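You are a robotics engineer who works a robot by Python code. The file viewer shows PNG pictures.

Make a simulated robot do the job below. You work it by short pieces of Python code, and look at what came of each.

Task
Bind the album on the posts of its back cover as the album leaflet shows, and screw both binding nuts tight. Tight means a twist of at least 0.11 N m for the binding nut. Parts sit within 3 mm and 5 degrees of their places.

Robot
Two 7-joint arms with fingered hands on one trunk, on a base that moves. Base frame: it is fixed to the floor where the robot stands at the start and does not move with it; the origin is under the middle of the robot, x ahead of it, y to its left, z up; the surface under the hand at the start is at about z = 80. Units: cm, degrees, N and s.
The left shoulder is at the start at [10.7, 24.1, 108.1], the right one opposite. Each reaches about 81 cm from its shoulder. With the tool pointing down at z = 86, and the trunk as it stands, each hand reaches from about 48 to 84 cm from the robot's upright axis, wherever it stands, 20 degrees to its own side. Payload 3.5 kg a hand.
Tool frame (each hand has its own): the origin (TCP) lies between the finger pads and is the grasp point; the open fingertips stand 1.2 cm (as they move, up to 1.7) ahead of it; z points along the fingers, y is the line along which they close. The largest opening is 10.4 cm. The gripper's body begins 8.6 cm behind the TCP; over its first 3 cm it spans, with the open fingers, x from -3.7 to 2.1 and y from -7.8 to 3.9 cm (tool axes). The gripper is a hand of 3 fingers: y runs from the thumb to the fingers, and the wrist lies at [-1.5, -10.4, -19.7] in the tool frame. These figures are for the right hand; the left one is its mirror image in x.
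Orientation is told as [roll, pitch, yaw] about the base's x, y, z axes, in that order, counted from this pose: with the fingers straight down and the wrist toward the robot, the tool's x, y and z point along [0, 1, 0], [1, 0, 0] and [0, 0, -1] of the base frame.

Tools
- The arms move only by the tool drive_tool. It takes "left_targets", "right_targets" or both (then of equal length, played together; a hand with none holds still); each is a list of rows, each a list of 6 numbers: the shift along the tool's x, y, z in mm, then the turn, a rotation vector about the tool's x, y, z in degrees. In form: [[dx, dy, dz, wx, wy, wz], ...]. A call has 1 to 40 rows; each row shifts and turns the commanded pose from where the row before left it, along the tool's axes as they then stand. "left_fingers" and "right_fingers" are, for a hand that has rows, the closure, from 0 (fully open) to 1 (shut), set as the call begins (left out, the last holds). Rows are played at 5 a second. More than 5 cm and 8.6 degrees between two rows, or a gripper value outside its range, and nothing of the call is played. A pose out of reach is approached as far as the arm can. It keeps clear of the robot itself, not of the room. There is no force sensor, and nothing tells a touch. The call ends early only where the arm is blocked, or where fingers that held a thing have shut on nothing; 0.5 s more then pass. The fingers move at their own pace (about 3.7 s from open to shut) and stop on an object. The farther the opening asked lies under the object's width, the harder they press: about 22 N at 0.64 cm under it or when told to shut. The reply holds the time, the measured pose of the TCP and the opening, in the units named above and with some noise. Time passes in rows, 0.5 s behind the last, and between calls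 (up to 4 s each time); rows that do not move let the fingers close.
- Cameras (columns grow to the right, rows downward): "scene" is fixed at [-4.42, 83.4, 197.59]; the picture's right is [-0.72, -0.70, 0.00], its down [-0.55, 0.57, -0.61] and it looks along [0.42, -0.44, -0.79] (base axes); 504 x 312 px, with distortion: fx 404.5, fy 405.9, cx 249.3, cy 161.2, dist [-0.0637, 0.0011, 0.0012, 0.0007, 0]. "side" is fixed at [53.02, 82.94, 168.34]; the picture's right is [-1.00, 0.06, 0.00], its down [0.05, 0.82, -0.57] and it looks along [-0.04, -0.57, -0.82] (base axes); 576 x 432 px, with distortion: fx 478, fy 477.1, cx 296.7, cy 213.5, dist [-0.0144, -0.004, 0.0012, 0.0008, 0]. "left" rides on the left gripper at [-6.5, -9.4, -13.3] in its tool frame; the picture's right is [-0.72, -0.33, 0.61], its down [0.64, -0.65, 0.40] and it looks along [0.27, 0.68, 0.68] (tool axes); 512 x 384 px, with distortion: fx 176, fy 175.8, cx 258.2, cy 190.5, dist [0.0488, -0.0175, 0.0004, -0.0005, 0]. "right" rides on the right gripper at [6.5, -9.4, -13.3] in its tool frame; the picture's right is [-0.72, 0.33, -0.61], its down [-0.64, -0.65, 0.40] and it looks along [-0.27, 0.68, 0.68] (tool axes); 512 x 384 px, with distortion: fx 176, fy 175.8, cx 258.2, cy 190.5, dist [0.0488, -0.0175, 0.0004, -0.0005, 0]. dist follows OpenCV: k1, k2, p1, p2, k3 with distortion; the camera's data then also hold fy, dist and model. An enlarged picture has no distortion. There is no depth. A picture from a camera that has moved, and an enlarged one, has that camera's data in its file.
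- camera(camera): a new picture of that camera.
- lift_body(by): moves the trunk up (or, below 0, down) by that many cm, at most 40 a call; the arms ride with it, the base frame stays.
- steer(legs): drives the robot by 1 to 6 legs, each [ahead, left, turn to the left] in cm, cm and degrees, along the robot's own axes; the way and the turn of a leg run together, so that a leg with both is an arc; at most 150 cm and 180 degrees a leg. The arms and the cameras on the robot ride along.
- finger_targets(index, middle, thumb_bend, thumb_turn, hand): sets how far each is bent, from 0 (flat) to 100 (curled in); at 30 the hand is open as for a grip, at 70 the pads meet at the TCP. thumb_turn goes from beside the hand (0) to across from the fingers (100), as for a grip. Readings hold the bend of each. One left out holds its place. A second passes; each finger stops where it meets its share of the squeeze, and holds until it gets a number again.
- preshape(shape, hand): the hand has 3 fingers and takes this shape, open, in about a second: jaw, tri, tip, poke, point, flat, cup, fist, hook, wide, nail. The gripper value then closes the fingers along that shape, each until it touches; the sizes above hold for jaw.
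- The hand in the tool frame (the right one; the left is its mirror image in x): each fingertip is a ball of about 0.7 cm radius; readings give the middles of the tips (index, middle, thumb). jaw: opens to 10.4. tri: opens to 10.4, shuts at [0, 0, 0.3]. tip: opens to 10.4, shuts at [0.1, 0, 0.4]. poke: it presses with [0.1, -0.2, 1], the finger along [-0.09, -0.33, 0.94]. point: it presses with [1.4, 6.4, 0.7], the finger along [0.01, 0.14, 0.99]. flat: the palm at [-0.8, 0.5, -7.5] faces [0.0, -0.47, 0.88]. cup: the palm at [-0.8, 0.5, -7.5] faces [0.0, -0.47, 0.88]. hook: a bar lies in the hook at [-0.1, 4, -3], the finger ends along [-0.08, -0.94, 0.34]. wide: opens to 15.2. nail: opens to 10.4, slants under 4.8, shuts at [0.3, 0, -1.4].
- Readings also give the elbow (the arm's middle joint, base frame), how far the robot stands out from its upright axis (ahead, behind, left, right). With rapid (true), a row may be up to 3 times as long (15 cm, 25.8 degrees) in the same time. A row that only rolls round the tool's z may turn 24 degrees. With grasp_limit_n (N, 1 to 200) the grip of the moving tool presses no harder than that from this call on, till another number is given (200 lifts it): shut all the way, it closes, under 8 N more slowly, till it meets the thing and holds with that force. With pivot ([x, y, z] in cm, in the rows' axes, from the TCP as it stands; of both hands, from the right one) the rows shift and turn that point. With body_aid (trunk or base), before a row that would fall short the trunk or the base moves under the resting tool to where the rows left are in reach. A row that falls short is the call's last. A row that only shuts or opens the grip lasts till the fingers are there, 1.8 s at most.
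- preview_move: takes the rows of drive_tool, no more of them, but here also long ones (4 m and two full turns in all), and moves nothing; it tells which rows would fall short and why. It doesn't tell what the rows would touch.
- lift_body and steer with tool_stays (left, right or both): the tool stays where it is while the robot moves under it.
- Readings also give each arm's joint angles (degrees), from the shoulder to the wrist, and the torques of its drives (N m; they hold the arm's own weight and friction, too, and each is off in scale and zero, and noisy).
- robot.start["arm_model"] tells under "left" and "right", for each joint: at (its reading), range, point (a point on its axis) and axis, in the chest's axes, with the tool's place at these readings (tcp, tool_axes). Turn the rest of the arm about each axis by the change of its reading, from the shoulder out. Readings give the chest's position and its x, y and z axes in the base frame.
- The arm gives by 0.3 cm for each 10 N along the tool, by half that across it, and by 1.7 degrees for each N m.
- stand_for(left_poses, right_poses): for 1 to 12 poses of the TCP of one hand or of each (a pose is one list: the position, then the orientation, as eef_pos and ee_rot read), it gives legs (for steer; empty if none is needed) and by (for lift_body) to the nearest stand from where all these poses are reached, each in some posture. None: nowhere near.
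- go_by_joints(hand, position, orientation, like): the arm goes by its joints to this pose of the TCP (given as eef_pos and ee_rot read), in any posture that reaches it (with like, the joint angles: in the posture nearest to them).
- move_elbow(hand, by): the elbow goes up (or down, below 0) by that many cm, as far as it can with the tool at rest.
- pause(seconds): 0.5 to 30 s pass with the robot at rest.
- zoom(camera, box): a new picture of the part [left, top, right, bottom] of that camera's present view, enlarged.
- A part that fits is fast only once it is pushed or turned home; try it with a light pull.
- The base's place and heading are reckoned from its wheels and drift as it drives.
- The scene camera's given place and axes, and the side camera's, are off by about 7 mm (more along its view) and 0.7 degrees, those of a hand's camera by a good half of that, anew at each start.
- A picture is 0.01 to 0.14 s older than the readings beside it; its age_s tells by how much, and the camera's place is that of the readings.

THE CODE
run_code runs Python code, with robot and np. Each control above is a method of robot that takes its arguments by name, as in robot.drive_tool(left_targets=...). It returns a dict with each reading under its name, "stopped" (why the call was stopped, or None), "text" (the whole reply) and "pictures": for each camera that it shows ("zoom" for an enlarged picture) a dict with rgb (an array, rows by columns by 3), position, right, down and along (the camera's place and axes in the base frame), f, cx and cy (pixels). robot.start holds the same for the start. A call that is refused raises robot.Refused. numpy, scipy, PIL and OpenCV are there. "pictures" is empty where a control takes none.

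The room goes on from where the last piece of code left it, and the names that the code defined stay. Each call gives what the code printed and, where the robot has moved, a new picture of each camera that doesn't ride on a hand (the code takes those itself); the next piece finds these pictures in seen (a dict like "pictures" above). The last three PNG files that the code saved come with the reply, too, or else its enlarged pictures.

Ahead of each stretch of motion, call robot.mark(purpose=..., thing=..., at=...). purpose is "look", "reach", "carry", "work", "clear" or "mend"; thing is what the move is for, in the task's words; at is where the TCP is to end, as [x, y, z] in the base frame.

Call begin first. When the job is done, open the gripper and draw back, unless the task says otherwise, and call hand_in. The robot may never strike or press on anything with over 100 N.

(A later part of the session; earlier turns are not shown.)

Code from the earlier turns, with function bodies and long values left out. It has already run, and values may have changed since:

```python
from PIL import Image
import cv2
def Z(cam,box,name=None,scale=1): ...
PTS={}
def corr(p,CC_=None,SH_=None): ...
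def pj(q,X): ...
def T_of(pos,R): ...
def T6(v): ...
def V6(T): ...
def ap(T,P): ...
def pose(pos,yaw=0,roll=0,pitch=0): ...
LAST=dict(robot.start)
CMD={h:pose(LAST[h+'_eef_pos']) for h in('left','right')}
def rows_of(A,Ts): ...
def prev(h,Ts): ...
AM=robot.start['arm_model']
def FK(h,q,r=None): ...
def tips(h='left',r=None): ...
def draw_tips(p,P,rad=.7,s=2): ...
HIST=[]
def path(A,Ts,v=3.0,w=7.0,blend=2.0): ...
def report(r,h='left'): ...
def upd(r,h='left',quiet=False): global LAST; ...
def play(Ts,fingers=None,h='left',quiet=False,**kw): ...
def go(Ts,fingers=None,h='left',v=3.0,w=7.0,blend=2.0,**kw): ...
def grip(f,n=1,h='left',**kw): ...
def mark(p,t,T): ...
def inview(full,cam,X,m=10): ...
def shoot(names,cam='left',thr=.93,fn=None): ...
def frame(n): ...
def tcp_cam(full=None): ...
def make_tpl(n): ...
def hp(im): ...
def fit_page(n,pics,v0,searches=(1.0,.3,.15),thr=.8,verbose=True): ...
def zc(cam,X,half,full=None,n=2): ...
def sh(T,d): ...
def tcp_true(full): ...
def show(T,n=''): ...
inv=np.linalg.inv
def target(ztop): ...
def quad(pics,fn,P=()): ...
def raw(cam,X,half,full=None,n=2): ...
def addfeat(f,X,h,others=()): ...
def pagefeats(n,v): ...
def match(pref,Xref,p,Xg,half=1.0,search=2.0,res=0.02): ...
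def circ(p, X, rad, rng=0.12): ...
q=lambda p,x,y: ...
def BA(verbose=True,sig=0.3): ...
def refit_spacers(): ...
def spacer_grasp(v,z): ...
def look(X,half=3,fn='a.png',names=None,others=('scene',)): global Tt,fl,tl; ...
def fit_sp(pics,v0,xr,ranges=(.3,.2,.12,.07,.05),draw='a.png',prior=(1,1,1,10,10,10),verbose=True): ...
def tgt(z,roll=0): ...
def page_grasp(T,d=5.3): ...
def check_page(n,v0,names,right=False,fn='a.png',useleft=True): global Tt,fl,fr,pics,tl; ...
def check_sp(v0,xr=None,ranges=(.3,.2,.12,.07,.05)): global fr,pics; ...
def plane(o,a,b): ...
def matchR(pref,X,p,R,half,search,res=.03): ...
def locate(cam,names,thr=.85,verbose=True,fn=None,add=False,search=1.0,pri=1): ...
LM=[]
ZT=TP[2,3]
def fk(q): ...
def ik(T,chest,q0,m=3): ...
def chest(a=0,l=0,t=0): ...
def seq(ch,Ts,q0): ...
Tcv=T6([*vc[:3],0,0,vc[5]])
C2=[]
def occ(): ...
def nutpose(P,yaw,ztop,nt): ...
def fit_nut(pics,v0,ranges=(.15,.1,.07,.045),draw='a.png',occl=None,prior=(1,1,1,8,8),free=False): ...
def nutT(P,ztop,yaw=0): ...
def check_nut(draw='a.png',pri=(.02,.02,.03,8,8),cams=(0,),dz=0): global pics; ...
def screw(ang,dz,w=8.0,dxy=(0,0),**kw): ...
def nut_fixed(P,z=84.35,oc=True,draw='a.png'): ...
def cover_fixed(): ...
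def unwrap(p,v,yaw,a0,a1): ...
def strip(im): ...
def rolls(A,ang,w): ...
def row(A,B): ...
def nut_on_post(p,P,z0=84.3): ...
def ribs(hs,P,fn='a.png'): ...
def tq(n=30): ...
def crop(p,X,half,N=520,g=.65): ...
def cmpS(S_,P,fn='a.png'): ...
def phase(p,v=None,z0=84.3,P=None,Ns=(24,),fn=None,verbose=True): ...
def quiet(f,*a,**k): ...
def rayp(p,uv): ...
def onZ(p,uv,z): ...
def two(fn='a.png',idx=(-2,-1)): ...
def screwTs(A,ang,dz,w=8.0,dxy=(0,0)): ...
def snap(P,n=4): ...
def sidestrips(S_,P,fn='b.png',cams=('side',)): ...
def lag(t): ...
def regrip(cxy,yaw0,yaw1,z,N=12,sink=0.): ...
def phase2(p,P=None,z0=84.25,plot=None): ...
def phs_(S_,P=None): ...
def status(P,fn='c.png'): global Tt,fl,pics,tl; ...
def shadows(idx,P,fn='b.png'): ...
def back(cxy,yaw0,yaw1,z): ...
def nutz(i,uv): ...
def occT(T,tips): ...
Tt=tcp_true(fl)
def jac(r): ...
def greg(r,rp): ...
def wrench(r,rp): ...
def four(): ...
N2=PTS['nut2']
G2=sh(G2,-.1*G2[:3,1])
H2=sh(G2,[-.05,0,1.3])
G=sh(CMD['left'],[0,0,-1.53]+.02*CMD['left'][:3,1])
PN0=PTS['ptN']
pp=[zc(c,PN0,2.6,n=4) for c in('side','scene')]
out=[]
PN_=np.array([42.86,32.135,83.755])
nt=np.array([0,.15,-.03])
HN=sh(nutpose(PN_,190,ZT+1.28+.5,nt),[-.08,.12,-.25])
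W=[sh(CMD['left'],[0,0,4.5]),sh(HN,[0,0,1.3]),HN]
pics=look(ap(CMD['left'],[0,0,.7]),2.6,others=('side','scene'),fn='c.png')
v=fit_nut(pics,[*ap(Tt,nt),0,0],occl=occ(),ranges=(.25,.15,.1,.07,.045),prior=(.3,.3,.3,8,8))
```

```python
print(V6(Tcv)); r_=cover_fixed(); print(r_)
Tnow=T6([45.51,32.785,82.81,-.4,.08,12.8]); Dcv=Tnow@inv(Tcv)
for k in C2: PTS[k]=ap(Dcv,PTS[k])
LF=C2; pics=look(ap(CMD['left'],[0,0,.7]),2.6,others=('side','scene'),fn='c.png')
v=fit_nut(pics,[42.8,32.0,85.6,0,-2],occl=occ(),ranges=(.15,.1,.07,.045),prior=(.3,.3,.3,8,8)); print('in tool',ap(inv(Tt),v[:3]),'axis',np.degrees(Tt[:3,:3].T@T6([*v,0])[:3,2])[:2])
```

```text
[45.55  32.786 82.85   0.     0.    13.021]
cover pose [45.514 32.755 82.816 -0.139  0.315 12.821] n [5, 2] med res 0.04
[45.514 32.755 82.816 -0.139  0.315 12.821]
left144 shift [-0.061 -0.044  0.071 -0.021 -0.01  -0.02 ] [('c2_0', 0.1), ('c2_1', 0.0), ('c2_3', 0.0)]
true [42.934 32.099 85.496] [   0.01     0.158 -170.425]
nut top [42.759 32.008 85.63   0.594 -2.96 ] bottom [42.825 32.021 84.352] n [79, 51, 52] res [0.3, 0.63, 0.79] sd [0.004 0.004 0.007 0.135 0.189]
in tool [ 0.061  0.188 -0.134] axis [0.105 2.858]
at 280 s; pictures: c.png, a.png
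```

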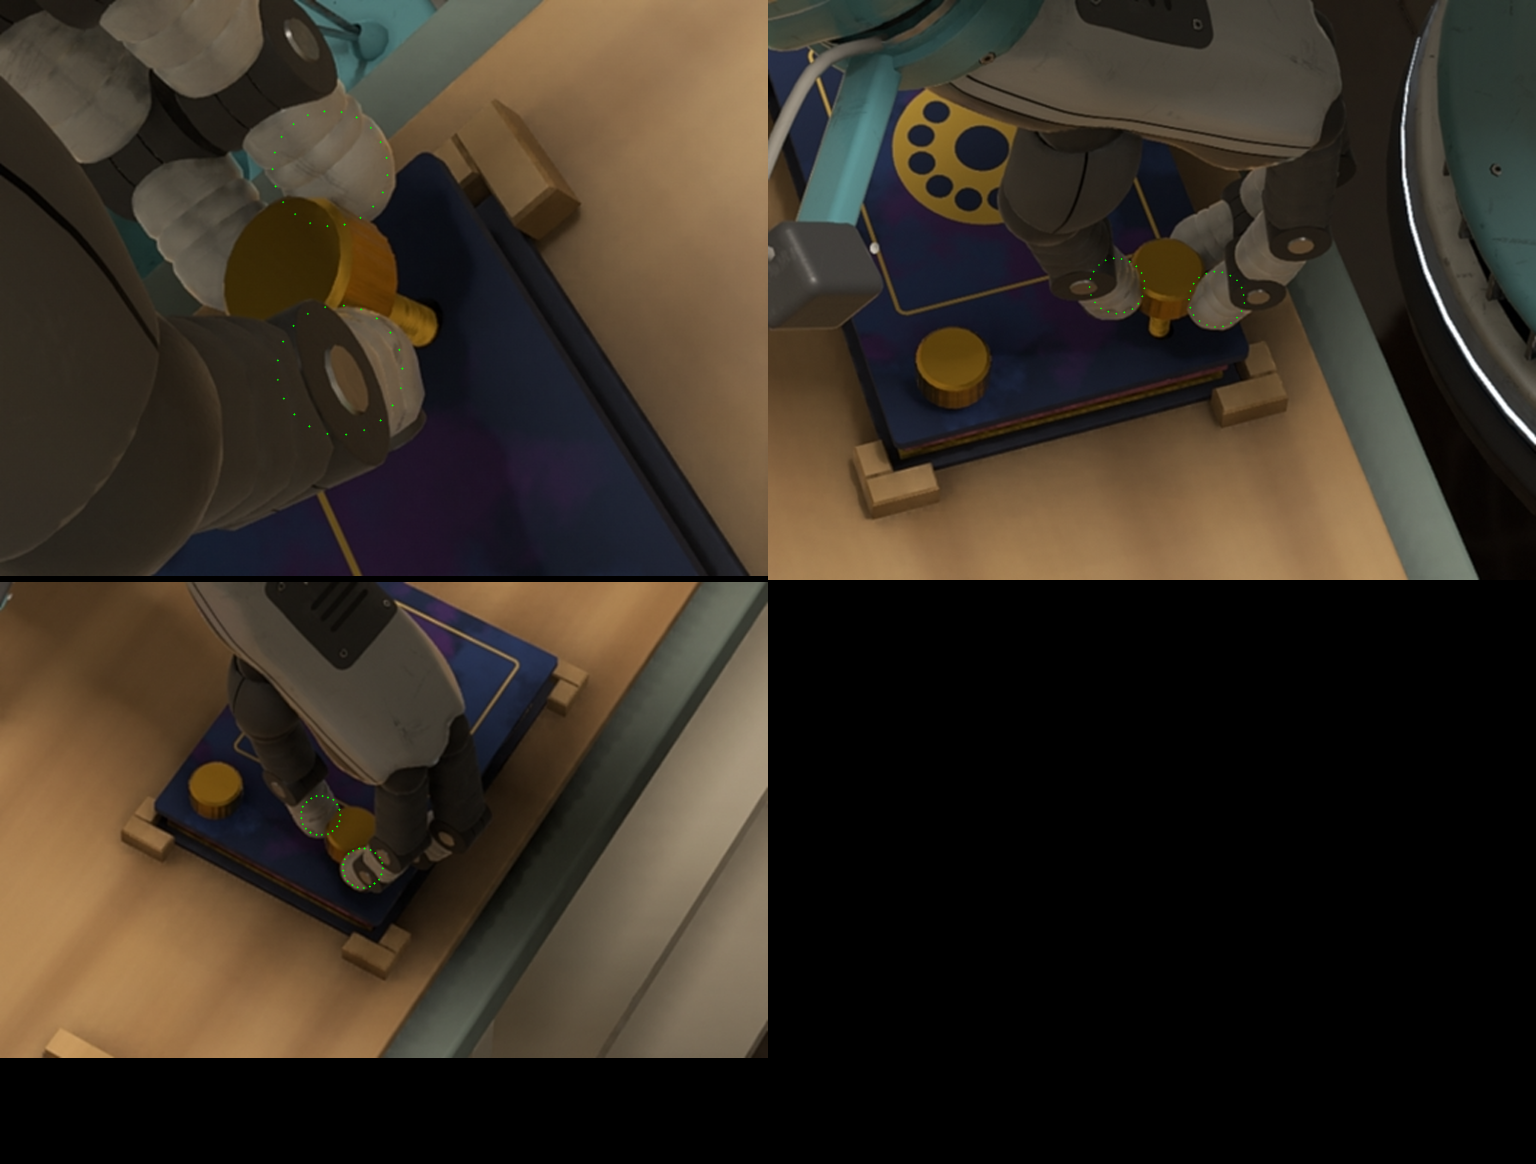

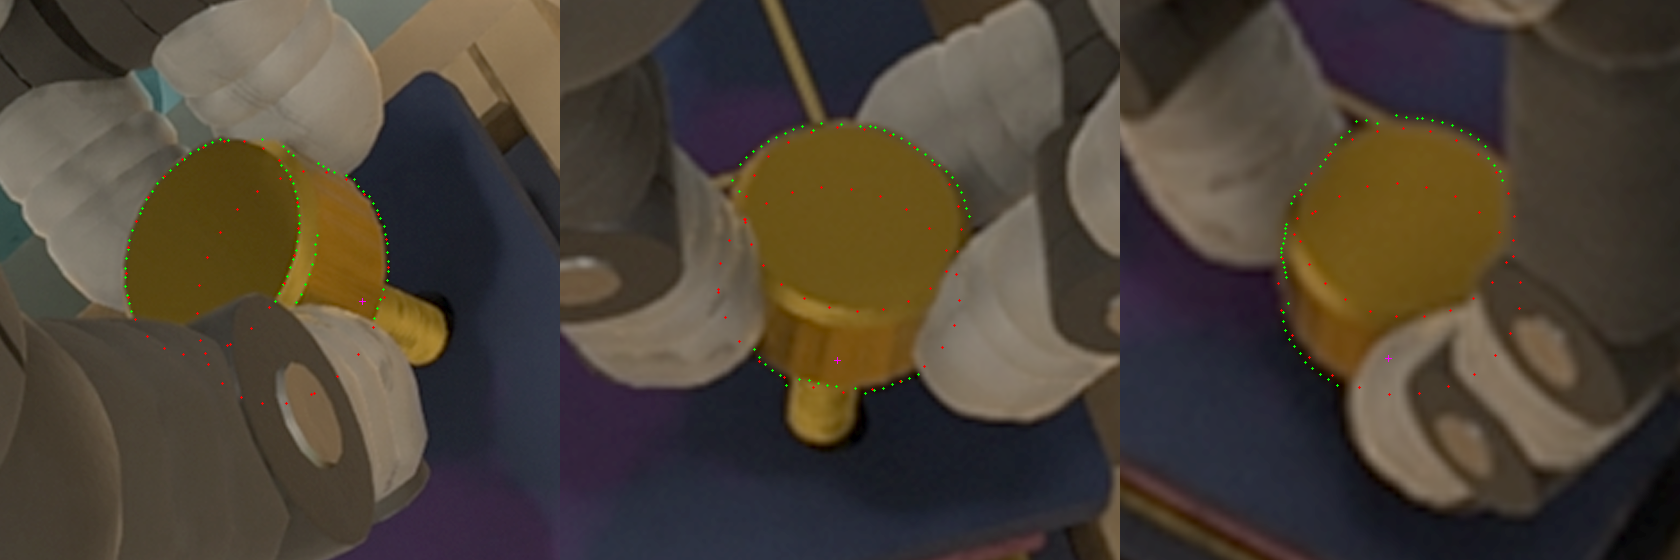

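```python
nt=ap(inv(Tt),v[:3]); Tn=T6([*v,0])
def nutmove(Tn,P,ztop): return nutT(P,ztop)@inv(Tn)
def cmd_for(D): T_=D@Tt; out=T_of(CMD['left'][:3,3]+T_[:3,3]-Tt[:3,3],D[:3,:3]@CMD['left'][:3,:3]); return out
B1=cmd_for(nutmove(Tn,PN_,85.3)); B2=cmd_for(nutmove(Tn,PN_,84.93)); show(B2)
play([B1,sh(B1,[0,0,-.18]),B2])
pics=look(ap(CMD['left'],[0,0,.7]),2.6,others=('side','scene'),fn='c.png')
v=fit_nut(pics,[*ap(Tt,nt),0,0],occl=occ(),prior=(.3,.3,.3,8,8)); print('in tool',ap(inv(Tt),v[:3]),'axis',np.degrees(Tt[:3,:3].T@T6([*v,0])[:3,2])[:2]); print(wrench(HIST[-1][0],HIST[-2][0])[0])
```

```text
[43.022 32.406 84.545] [   0.072   -3.018 -170.017]
t 280.7 stopped None | pos [43.09, 32.3, 84.74] rot [0.2, -2.7, -170.4] | cmd [43.022 32.406 84.545] [   0.072   -3.018 -170.017] | gap 1.18 bend [66.0, 66.0, 66.0, 100.0]
  tips [[-0.83, 1.23, 0.35], [0.92, 1.29, 0.41], [0.03, -1.17, 0.17]] q [-24.1, 127.1, -4.1, 88.1, -40.3, 88.7, 10.7] tq [9.4, 7.63, 3.22, -2.94, 0.04, 0.53, 0.05] chest [8.71, -12.4, 108.58]
left145 shift [-0.229  0.123 -0.086  0.063  0.031 -0.132] [('c2_0', 0.3), ('c2_1', 0.1), ('c2_3', 0.2)]
true [43.01  32.24  84.758] [   0.304   -2.931 -170.464]
nut top [42.861 32.172 84.93  -0.037 -0.154] bottom [42.865 32.171 83.65 ] n [79, 46, 50] res [0.31, 0.33, 0.74] sd [0.004 0.004 0.006 0.135 0.203]
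in tool [ 0.043  0.167 -0.164] axis [0.241 3.076]
[-0.436 -0.631 -0.174  0.018  0.008  0.001]
at 281 s; pictures: scene, side, c.png, a.png
```

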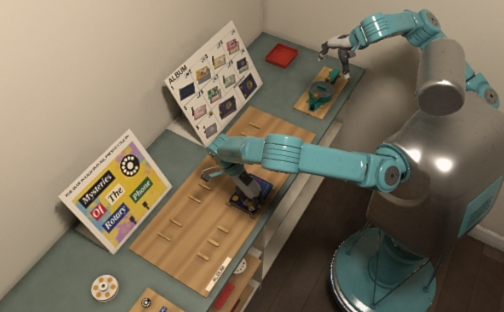

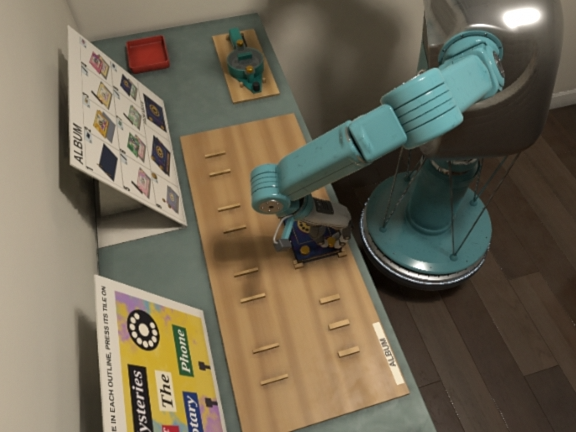

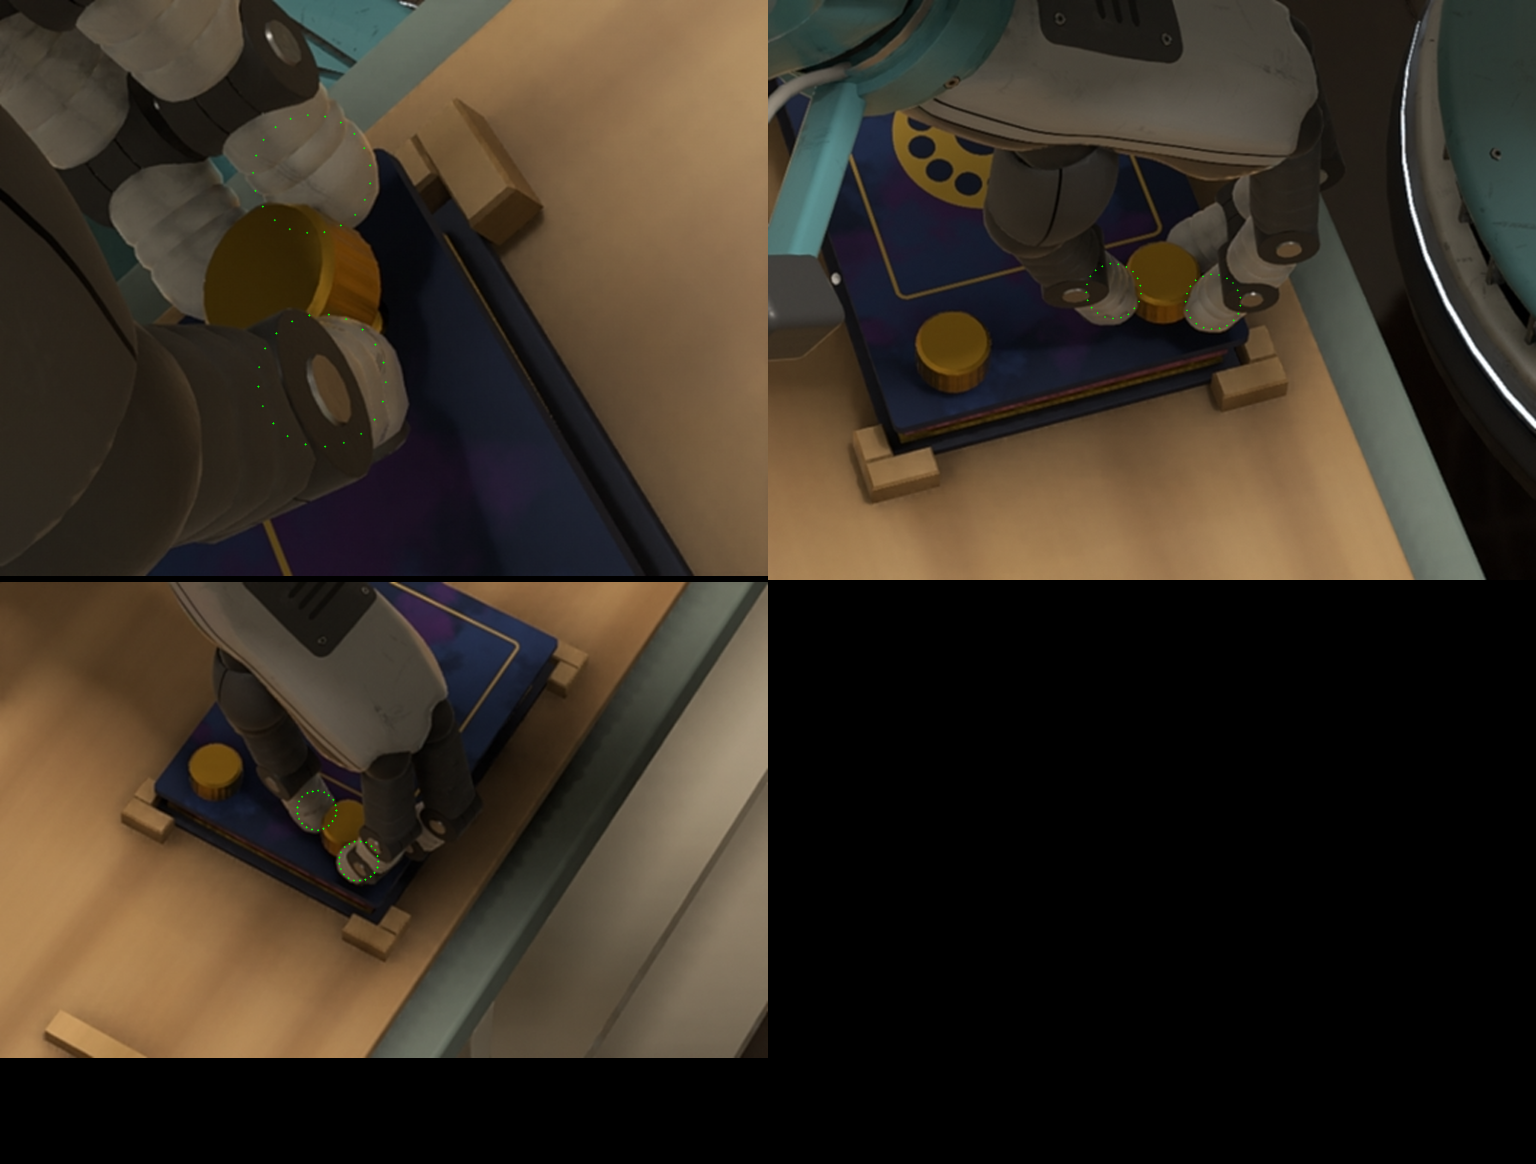

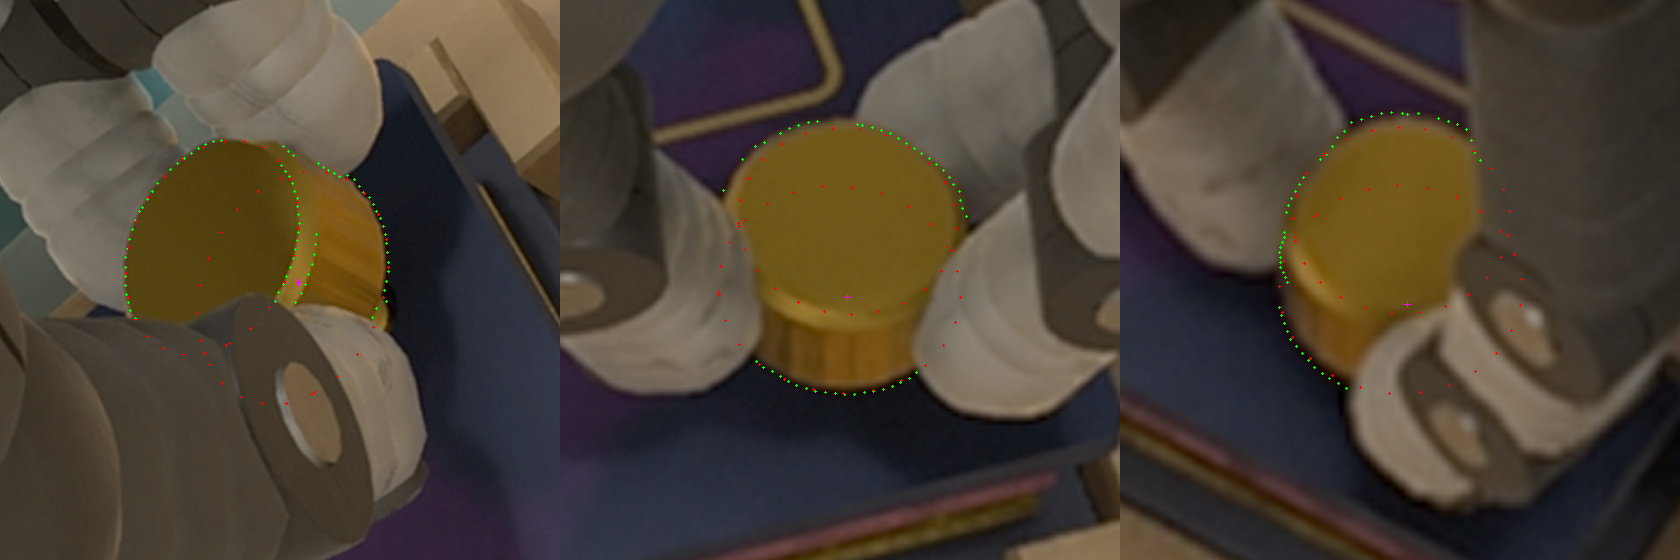

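```python
nt=np.array([.045,.16,-.15]); A=CMD['left'].copy()
play([sh(A,[0,-.015,-.25]),sh(A,[0,-.025,-.48])])
pics=look(ap(CMD['left'],[0,0,.7]),2.6,others=('side','scene'),fn='c.png')
v=fit_nut(pics,[*ap(Tt,nt),0,0],occl=occ(),prior=(.3,.3,.3,8,8)); print('in tool',ap(inv(Tt),v[:3])); print(wrench(HIST[-1][0],HIST[-2][0])[0])
def snap(P,n=4):
    f_=locate('left',C2,verbose=False); T_=tcp_true(f_); show(T_,'true')
    hs=[Z('left',[236,202,294,246]) for i in range(n)]; h=hs[0]; h['rgb']=np.mean([x['rgb'] for x in hs],0); h['cam']='left'; h['shot']=f_['shot']
    w=wrench(HIST[-1][0],HIST[-2][0])[0]; print('wrench',w.round(2),'F world',(T_[:3,:3]@w[:3]).round(1))
    return dict(h=corr(h),side=zc('side',P,2.6,n=n),scene=zc('scene',P,2.6,n=n),T=T_,cmd=CMD['left'].copy(),tips=np.array(LAST['left_fingertips']))
S2=[snap(PN_)]
if v[2]<84.58:
    Ts=screwTs(CMD['left'],172.5,.04); Ts=[sh(T_,[0,0,-.13*min(1,(i+1)/6)]) for i,T_ in enumerate(Ts)]
    mark('work','binding nut',Ts[-1]); play(Ts); S2.append(snap(PN_)); phs_(S2,PN_); status(PN_); cmpS(S2,PN_,'b.png')
```

```text
t 281.6 stopped None | pos [43.07, 32.32, 84.29] rot [0.2, -2.7, -170.4] | cmd [43.022 32.381 84.065] [   0.072   -3.018 -170.017] | gap 1.19 bend [66.0, 66.0, 66.0, 100.0]
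  tips [[-0.83, 1.23, 0.35], [0.92, 1.29, 0.41], [0.12, -1.11, 0.23]] q [-25.1, 126.9, -3.7, 87.8, -40.4, 88.1, 10.7] tq [9.79, 8.01, 3.12, -2.85, 0.03, 0.39, 0.07] chest [8.67, -12.4, 108.58]
left146 shift [-0.251 -0.05   0.058 -0.006 -0.003 -0.046] [('c2_0', 0.1), ('c2_1', 0.0), ('c2_3', 0.0)]
true [43.031 32.265 84.303] [   0.238   -2.872 -170.407]
nut top [42.861 32.176 84.471  1.188 -0.147] bottom [42.864 32.202 83.191] n [81, 44, 53] res [0.28, 0.25, 0.67] sd [0.004 0.004 0.006 0.134 0.191]
in tool [ 0.061  0.19  -0.158]
[-0.404 -0.893 -0.044  0.036 -0.003 -0.023]
true [43.031 32.265 84.303] [   0.238   -2.872 -170.406]
wrench [-0.4  -0.89 -0.04  0.04 -0.   -0.02] F world [ 0.8  0.5 -0. ]
t 286.6 stopped None | pos [42.84, 32.21, 84.27] rot [0.0, -3.0, 17.5] | cmd [42.718 32.214 83.895] [ 0.072 -3.018 17.483] | gap 1.08 bend [67.0, 67.0, 66.0, 100.0]
  tips [[-0.86, 1.04, 0.46], [0.97, 1.08, 0.31], [0.05, -1.28, 0.34]] q [31.9, 130.1, -61.6, 138.5, -161.6, 28.5, -68.6] tq [1.93, 9.25, 4.41, -2.65, -0.33, 0.54, 0.06] chest [8.65, -12.41, 108.59]
true [42.831 32.12  84.189] [-0.078 -2.851 17.652]
wrench [ 0.09  4.11  2.05  0.01  0.07 -0.07] F world [ 4.   1.4 -1.8]
-170.4 world 12.0 hand 2.4 lag -1.8 [(2.4, 45), (2.4, 94), (3.2, 39), (2.9, 36)]
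17.7 world 10.75 hand 8.1 lag 0.1 [(8.1, 102), (8.1, 85), (7.6, 66), (10.6, 16)]
["left joints allow a turn about the tool's z of: [130.0, -80.0]"] 28
at 287 s; pictures: scene, side, a.png, c.png, b.png
```

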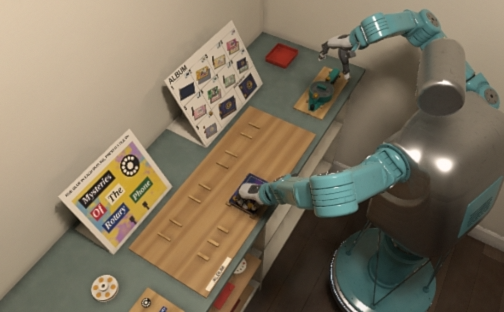

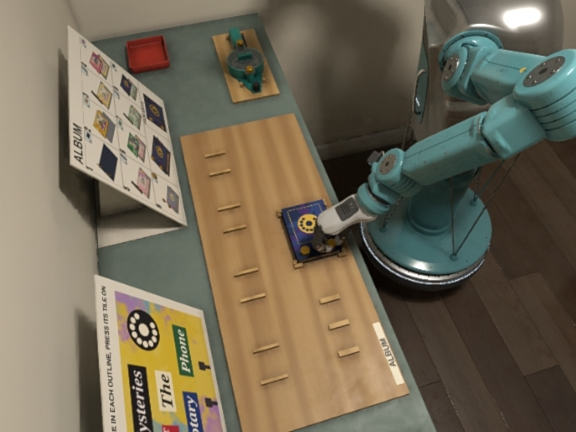

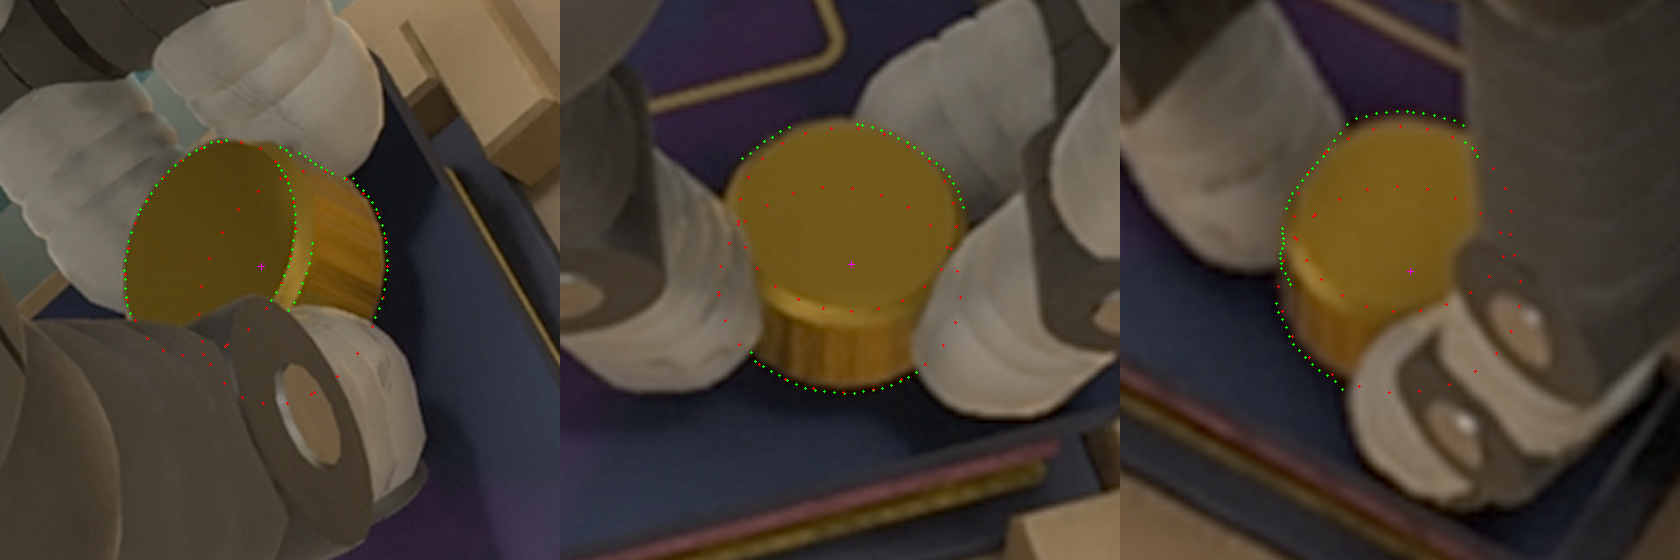

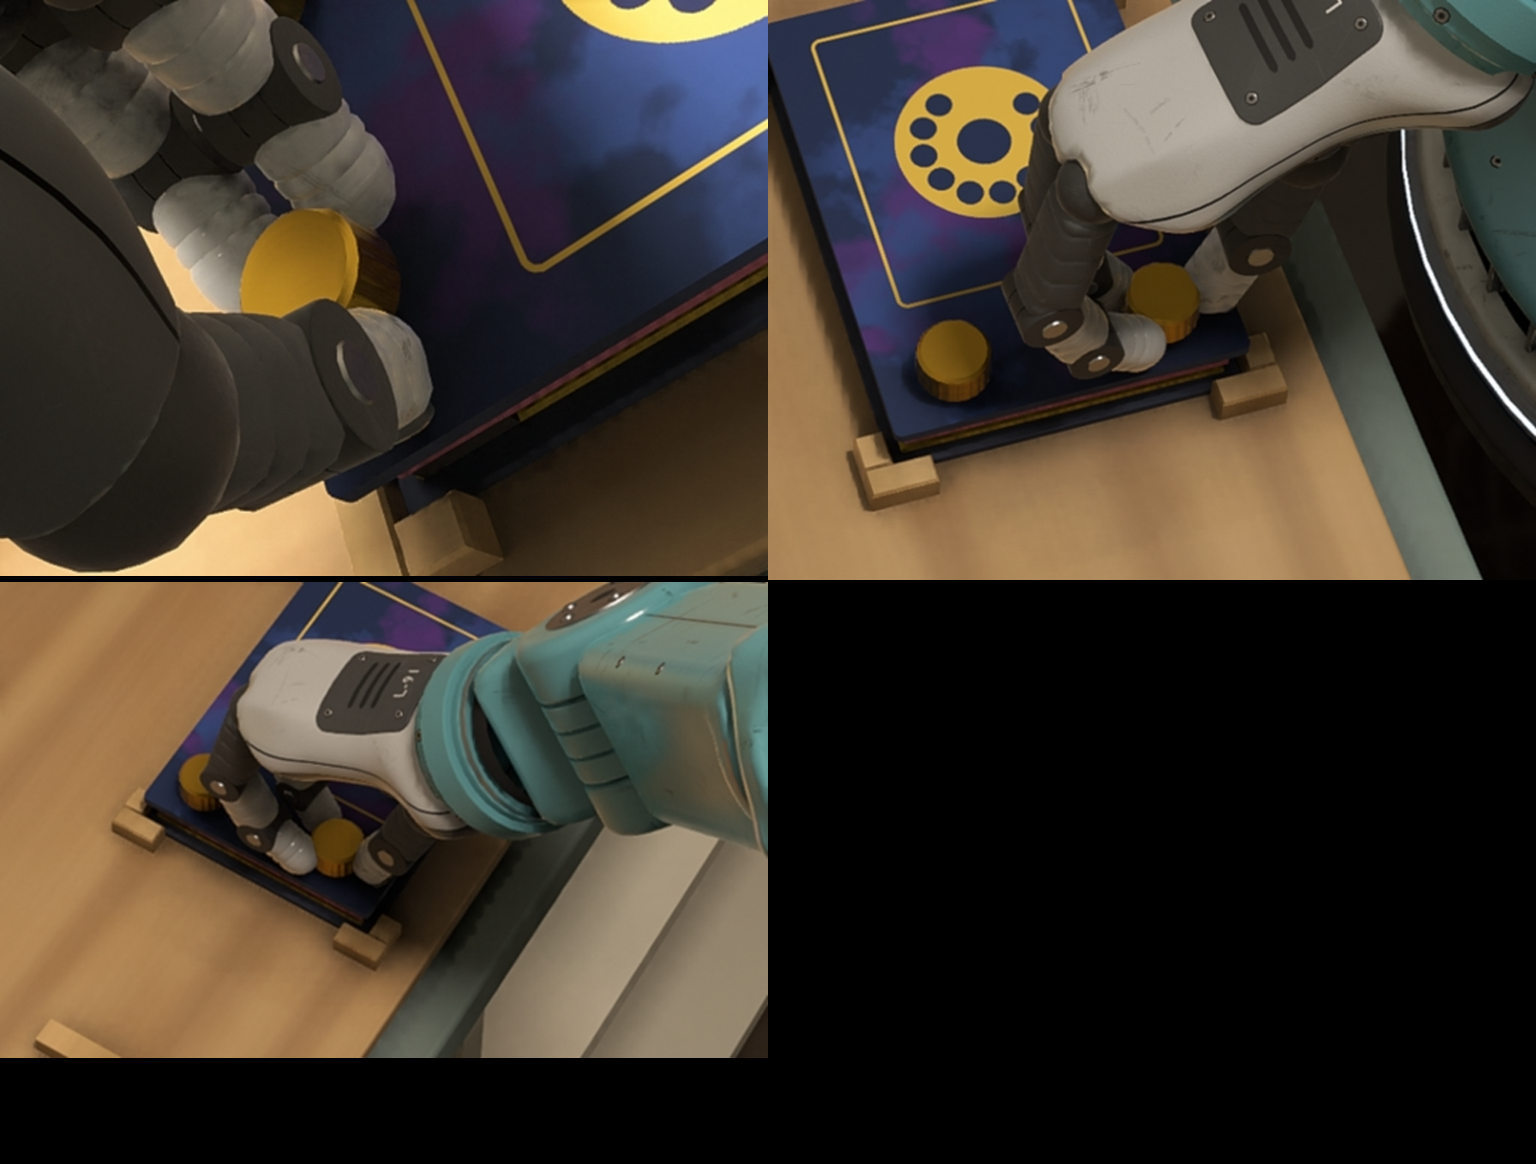

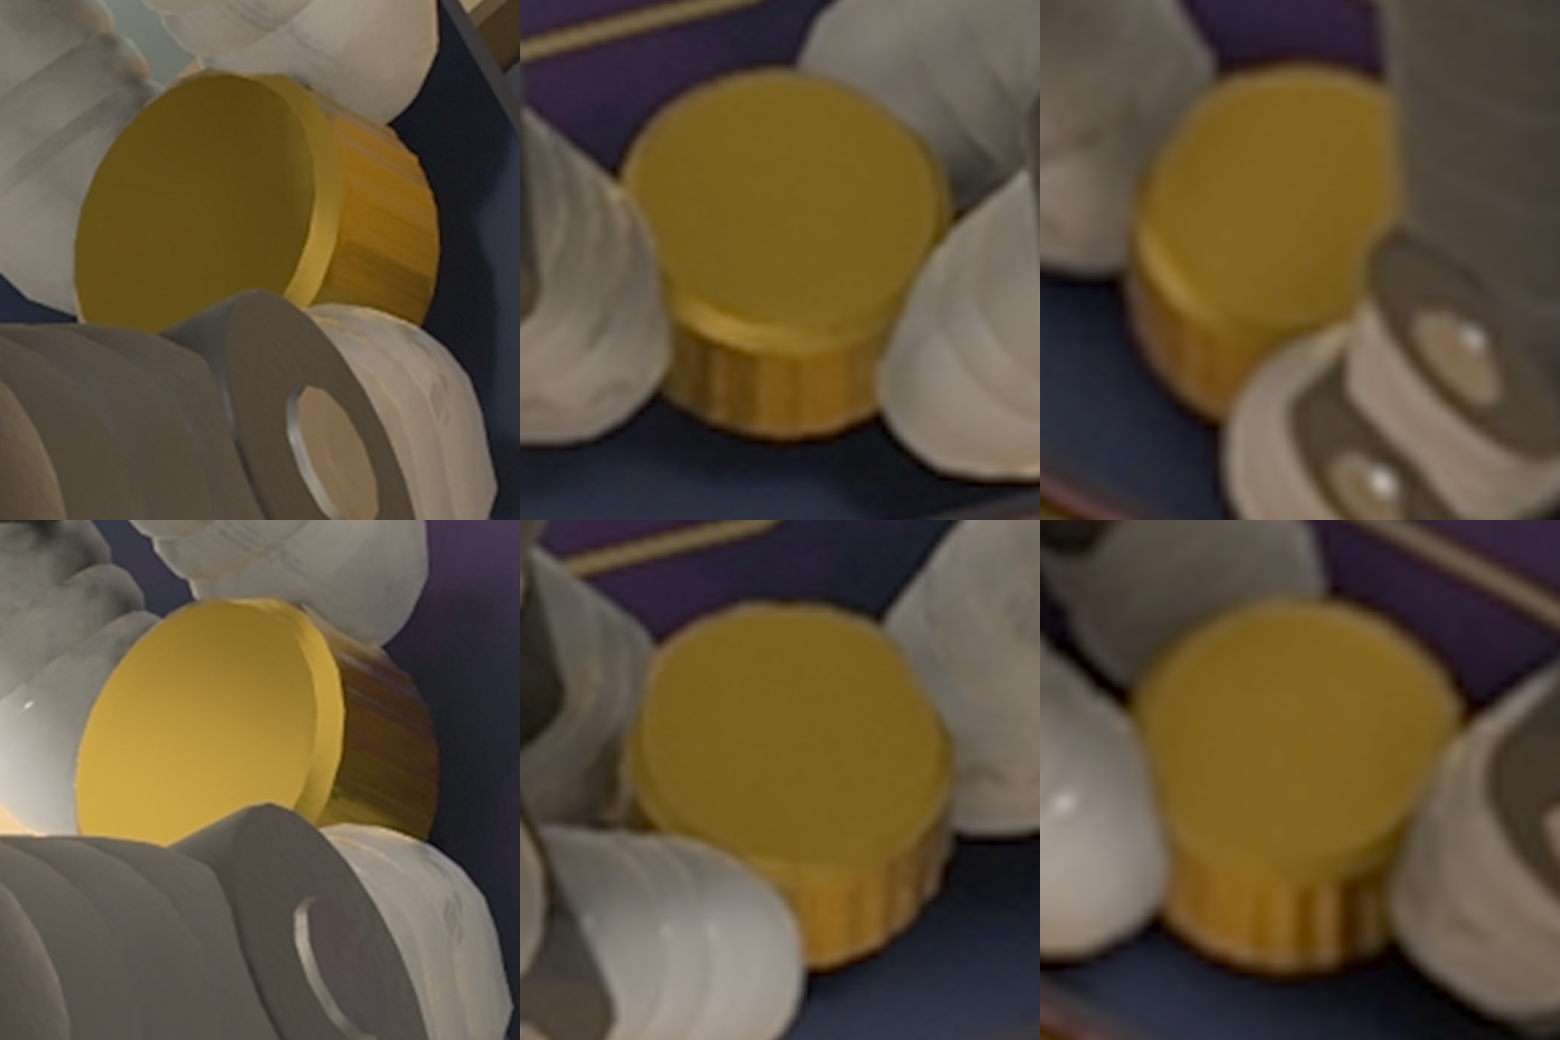

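```python
print(AM['left']['range'])
A=CMD['left']
for fw,bk in ((0,380),(0,450),(60,440),(112,470)):
    Ts=[A@T6([0,0,0,0,0,a]) for a in list(np.linspace(0,fw,6))[1:]*(fw>0)]; L_=nutpose(np.array([42.8,32.2]),17.5-fw,84.1,nt); Ts+=[L_@T6([0,0,0,0,0,-a]) for a in np.linspace(0,bk,28)]
    print(fw,bk,prev('left',Ts))
v=fit_nut([S2[-1][k] for k in('h','side','scene')],[42.85,32.15,84.35,0,0],occl=occ(),prior=(.3,.3,.3,8,8)); print('in tool',ap(inv(S2[-1]['T']),v[:3]))
```

```text
[[-66.0, 170.0], [-23.0, 147.0], [-147.0, 147.0], [2.0, 144.0], [-164.0, 164.0], [-115.0, 115.0], [-172.0, 172.0]]
0 380 every row is in reach
left fingertips at the last pose, as now bent (base frame): [[44.2, 32.2, 83.9], [43.1, 33.7, 84.0], [41.8, 31.4, 84.0]]
0 450 every row is in reach
left fingertips at the last pose, as now bent (base frame): [[43.3, 33.5, 83.9], [41.5, 32.9, 84.0], [43.2, 31.0, 84.0]]
60 440 left hand would fall short: row 16, 31, 32, 33 (row 16: joint 6 at its end (1 is at the shoulder); short by 0.0 cm and 16.0 degrees; another posture of the arm reaches the last pose; with body_aid the robot looks for a place from which the rows are in reach)
left fingertips at the last pose, as now bent (base frame): [[44.2, 32.4, 83.9], [43.1, 33.8, 84.0], [41.8, 31.6, 84.0]]
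112 470 left hand would fall short: row 32, 33 (row 32: joint 1, 7 at its end (1 is at the shoulder); short by 0.2 cm and 6.0 degrees; another posture of the arm reaches the last pose; with body_aid the robot looks for a place from which the rows are in reach)
left fingertips at the last pose, as now bent (base frame): [[44.2, 32.0, 83.9], [43.7, 33.7, 84.0], [41.7, 32.1, 84.0]]
nut top [42.855 32.155 84.405  0.526  1.137] bottom [42.829 32.166 83.125] n [77, 41, 52] res [0.39, 0.53, 0.82] sd [0.003 0.002 0.003 0.119 0.177]
in tool [ 0.025  0.044 -0.213]
at 287 s; pictures: scene, side, a.png
```

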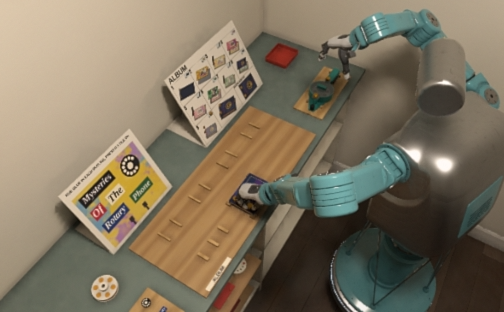

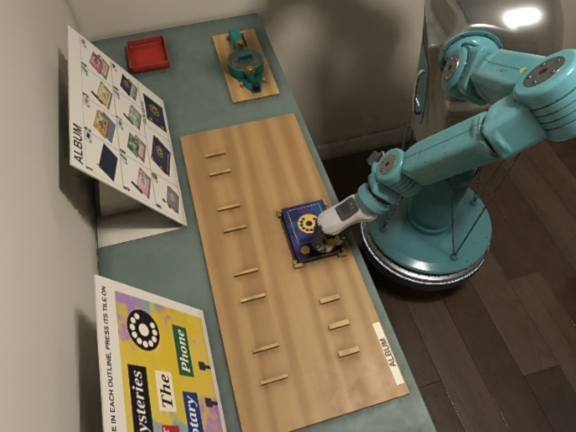

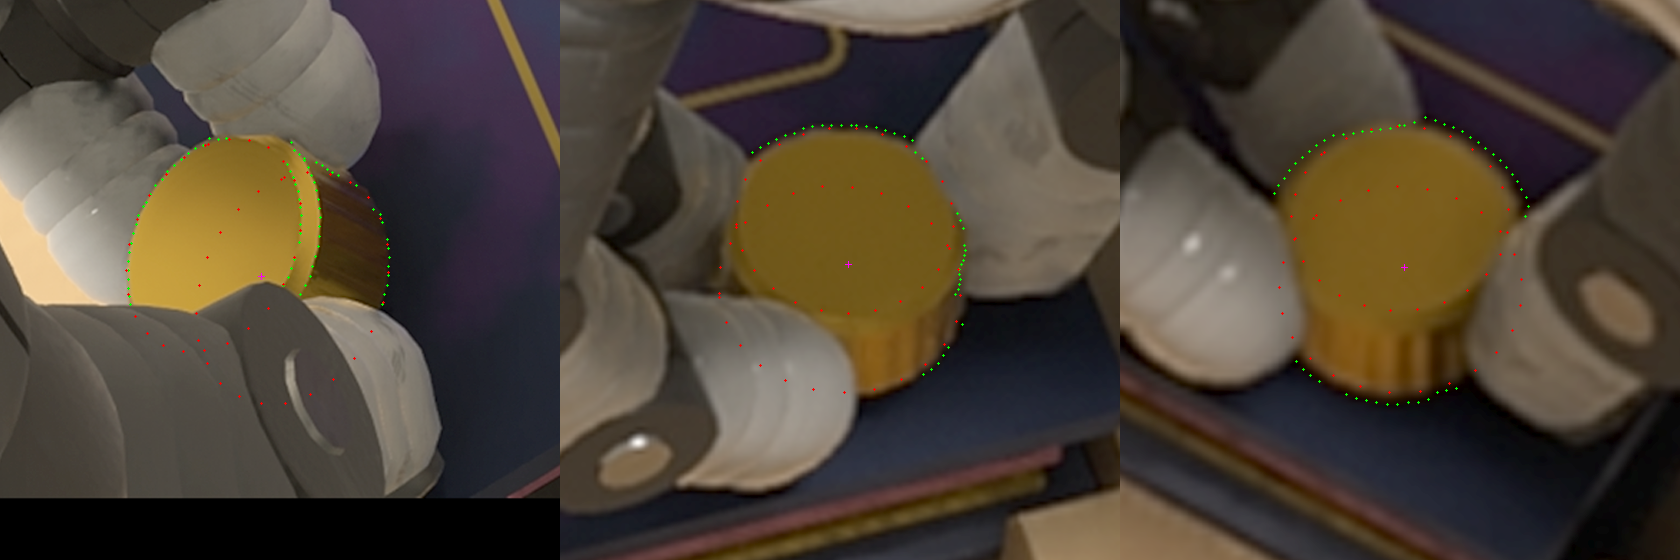

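```python
nt=np.array([.03,.11,-.05]); cN=np.array([42.77,32.235]); Y0,Y1=40,17.5
def back2(z,yaw0=Y1,ang=382.5):
    A1=nutpose(cN,yaw0+ang,z+.05,nt); A0=pose([*A1[:2,3],z+.1],yaw0)
    mark('reach','binding nut',A1); B=sh(CMD['left'],[0,0,.1])
    play([B]*3+[A0]+rolls(A0,-ang,16),0.70); return A1
A1=back2(84.03)
def peek(z):
    global pics,v
    pics=look(PN_,2.6,others=('side','scene'),fn='c.png')
    v=fit_nut(pics,[42.86,32.15,z,0,0],occl=occ(),ranges=(.2,.15,.1,.07,.045),prior=(.3,.3,.3,.3,.3)); t_=ap(inv(Tt),v[:3]); print('in tool',t_); return t_
peek(84.4); print(prev('left',[A1]+screwTs(A1,382.5,.15,w=12)))
```

```text
t 292.9 stopped None | pos [43.01, 32.31, 84.3] rot [-0.5, -0.4, 13.8] | cmd [42.705 32.141 84.13 ] [ 0.  0. 40.] | gap 3.09 bend [58.0, 58.0, 58.0, 100.0]
  tips [[-0.88, 2.37, 0.36], [0.94, 2.24, 0.41], [-0.03, -2.3, 0.28]] q [15.5, 20.3, 55.7, 135.8, -148.2, 115.1, 172.9] tq [3.2, 7.41, 0.99, 2.27, 0.05, -0.49, 0.0] chest [8.66, -12.38, 108.62]
left150 shift [ 0.066 -0.04  -0.028 -0.197  0.031  0.33 ] [('c2_0', 0.1), ('c2_1', 0.0), ('c2_3', 0.1), ('c2_4', 0.1)]
true [42.894 32.16  84.332] [-0.596 -0.405 13.958]
nut top [42.861 32.148 84.423  0.322 -0.055] bottom [42.863 32.156 83.143] n [138, 67, 73] res [0.3, 0.59, 0.93] sd [0.002 0.002 0.004 0.132 0.117]
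in tool [-0.005 -0.033 -0.091]
every row is in reach
left fingertips at the last pose, as now bent (base frame): [[45.0, 31.1, 83.9], [45.3, 32.8, 83.9], [40.5, 32.7, 83.9]]
at 293 s; pictures: scene, side, c.png, a.png
```

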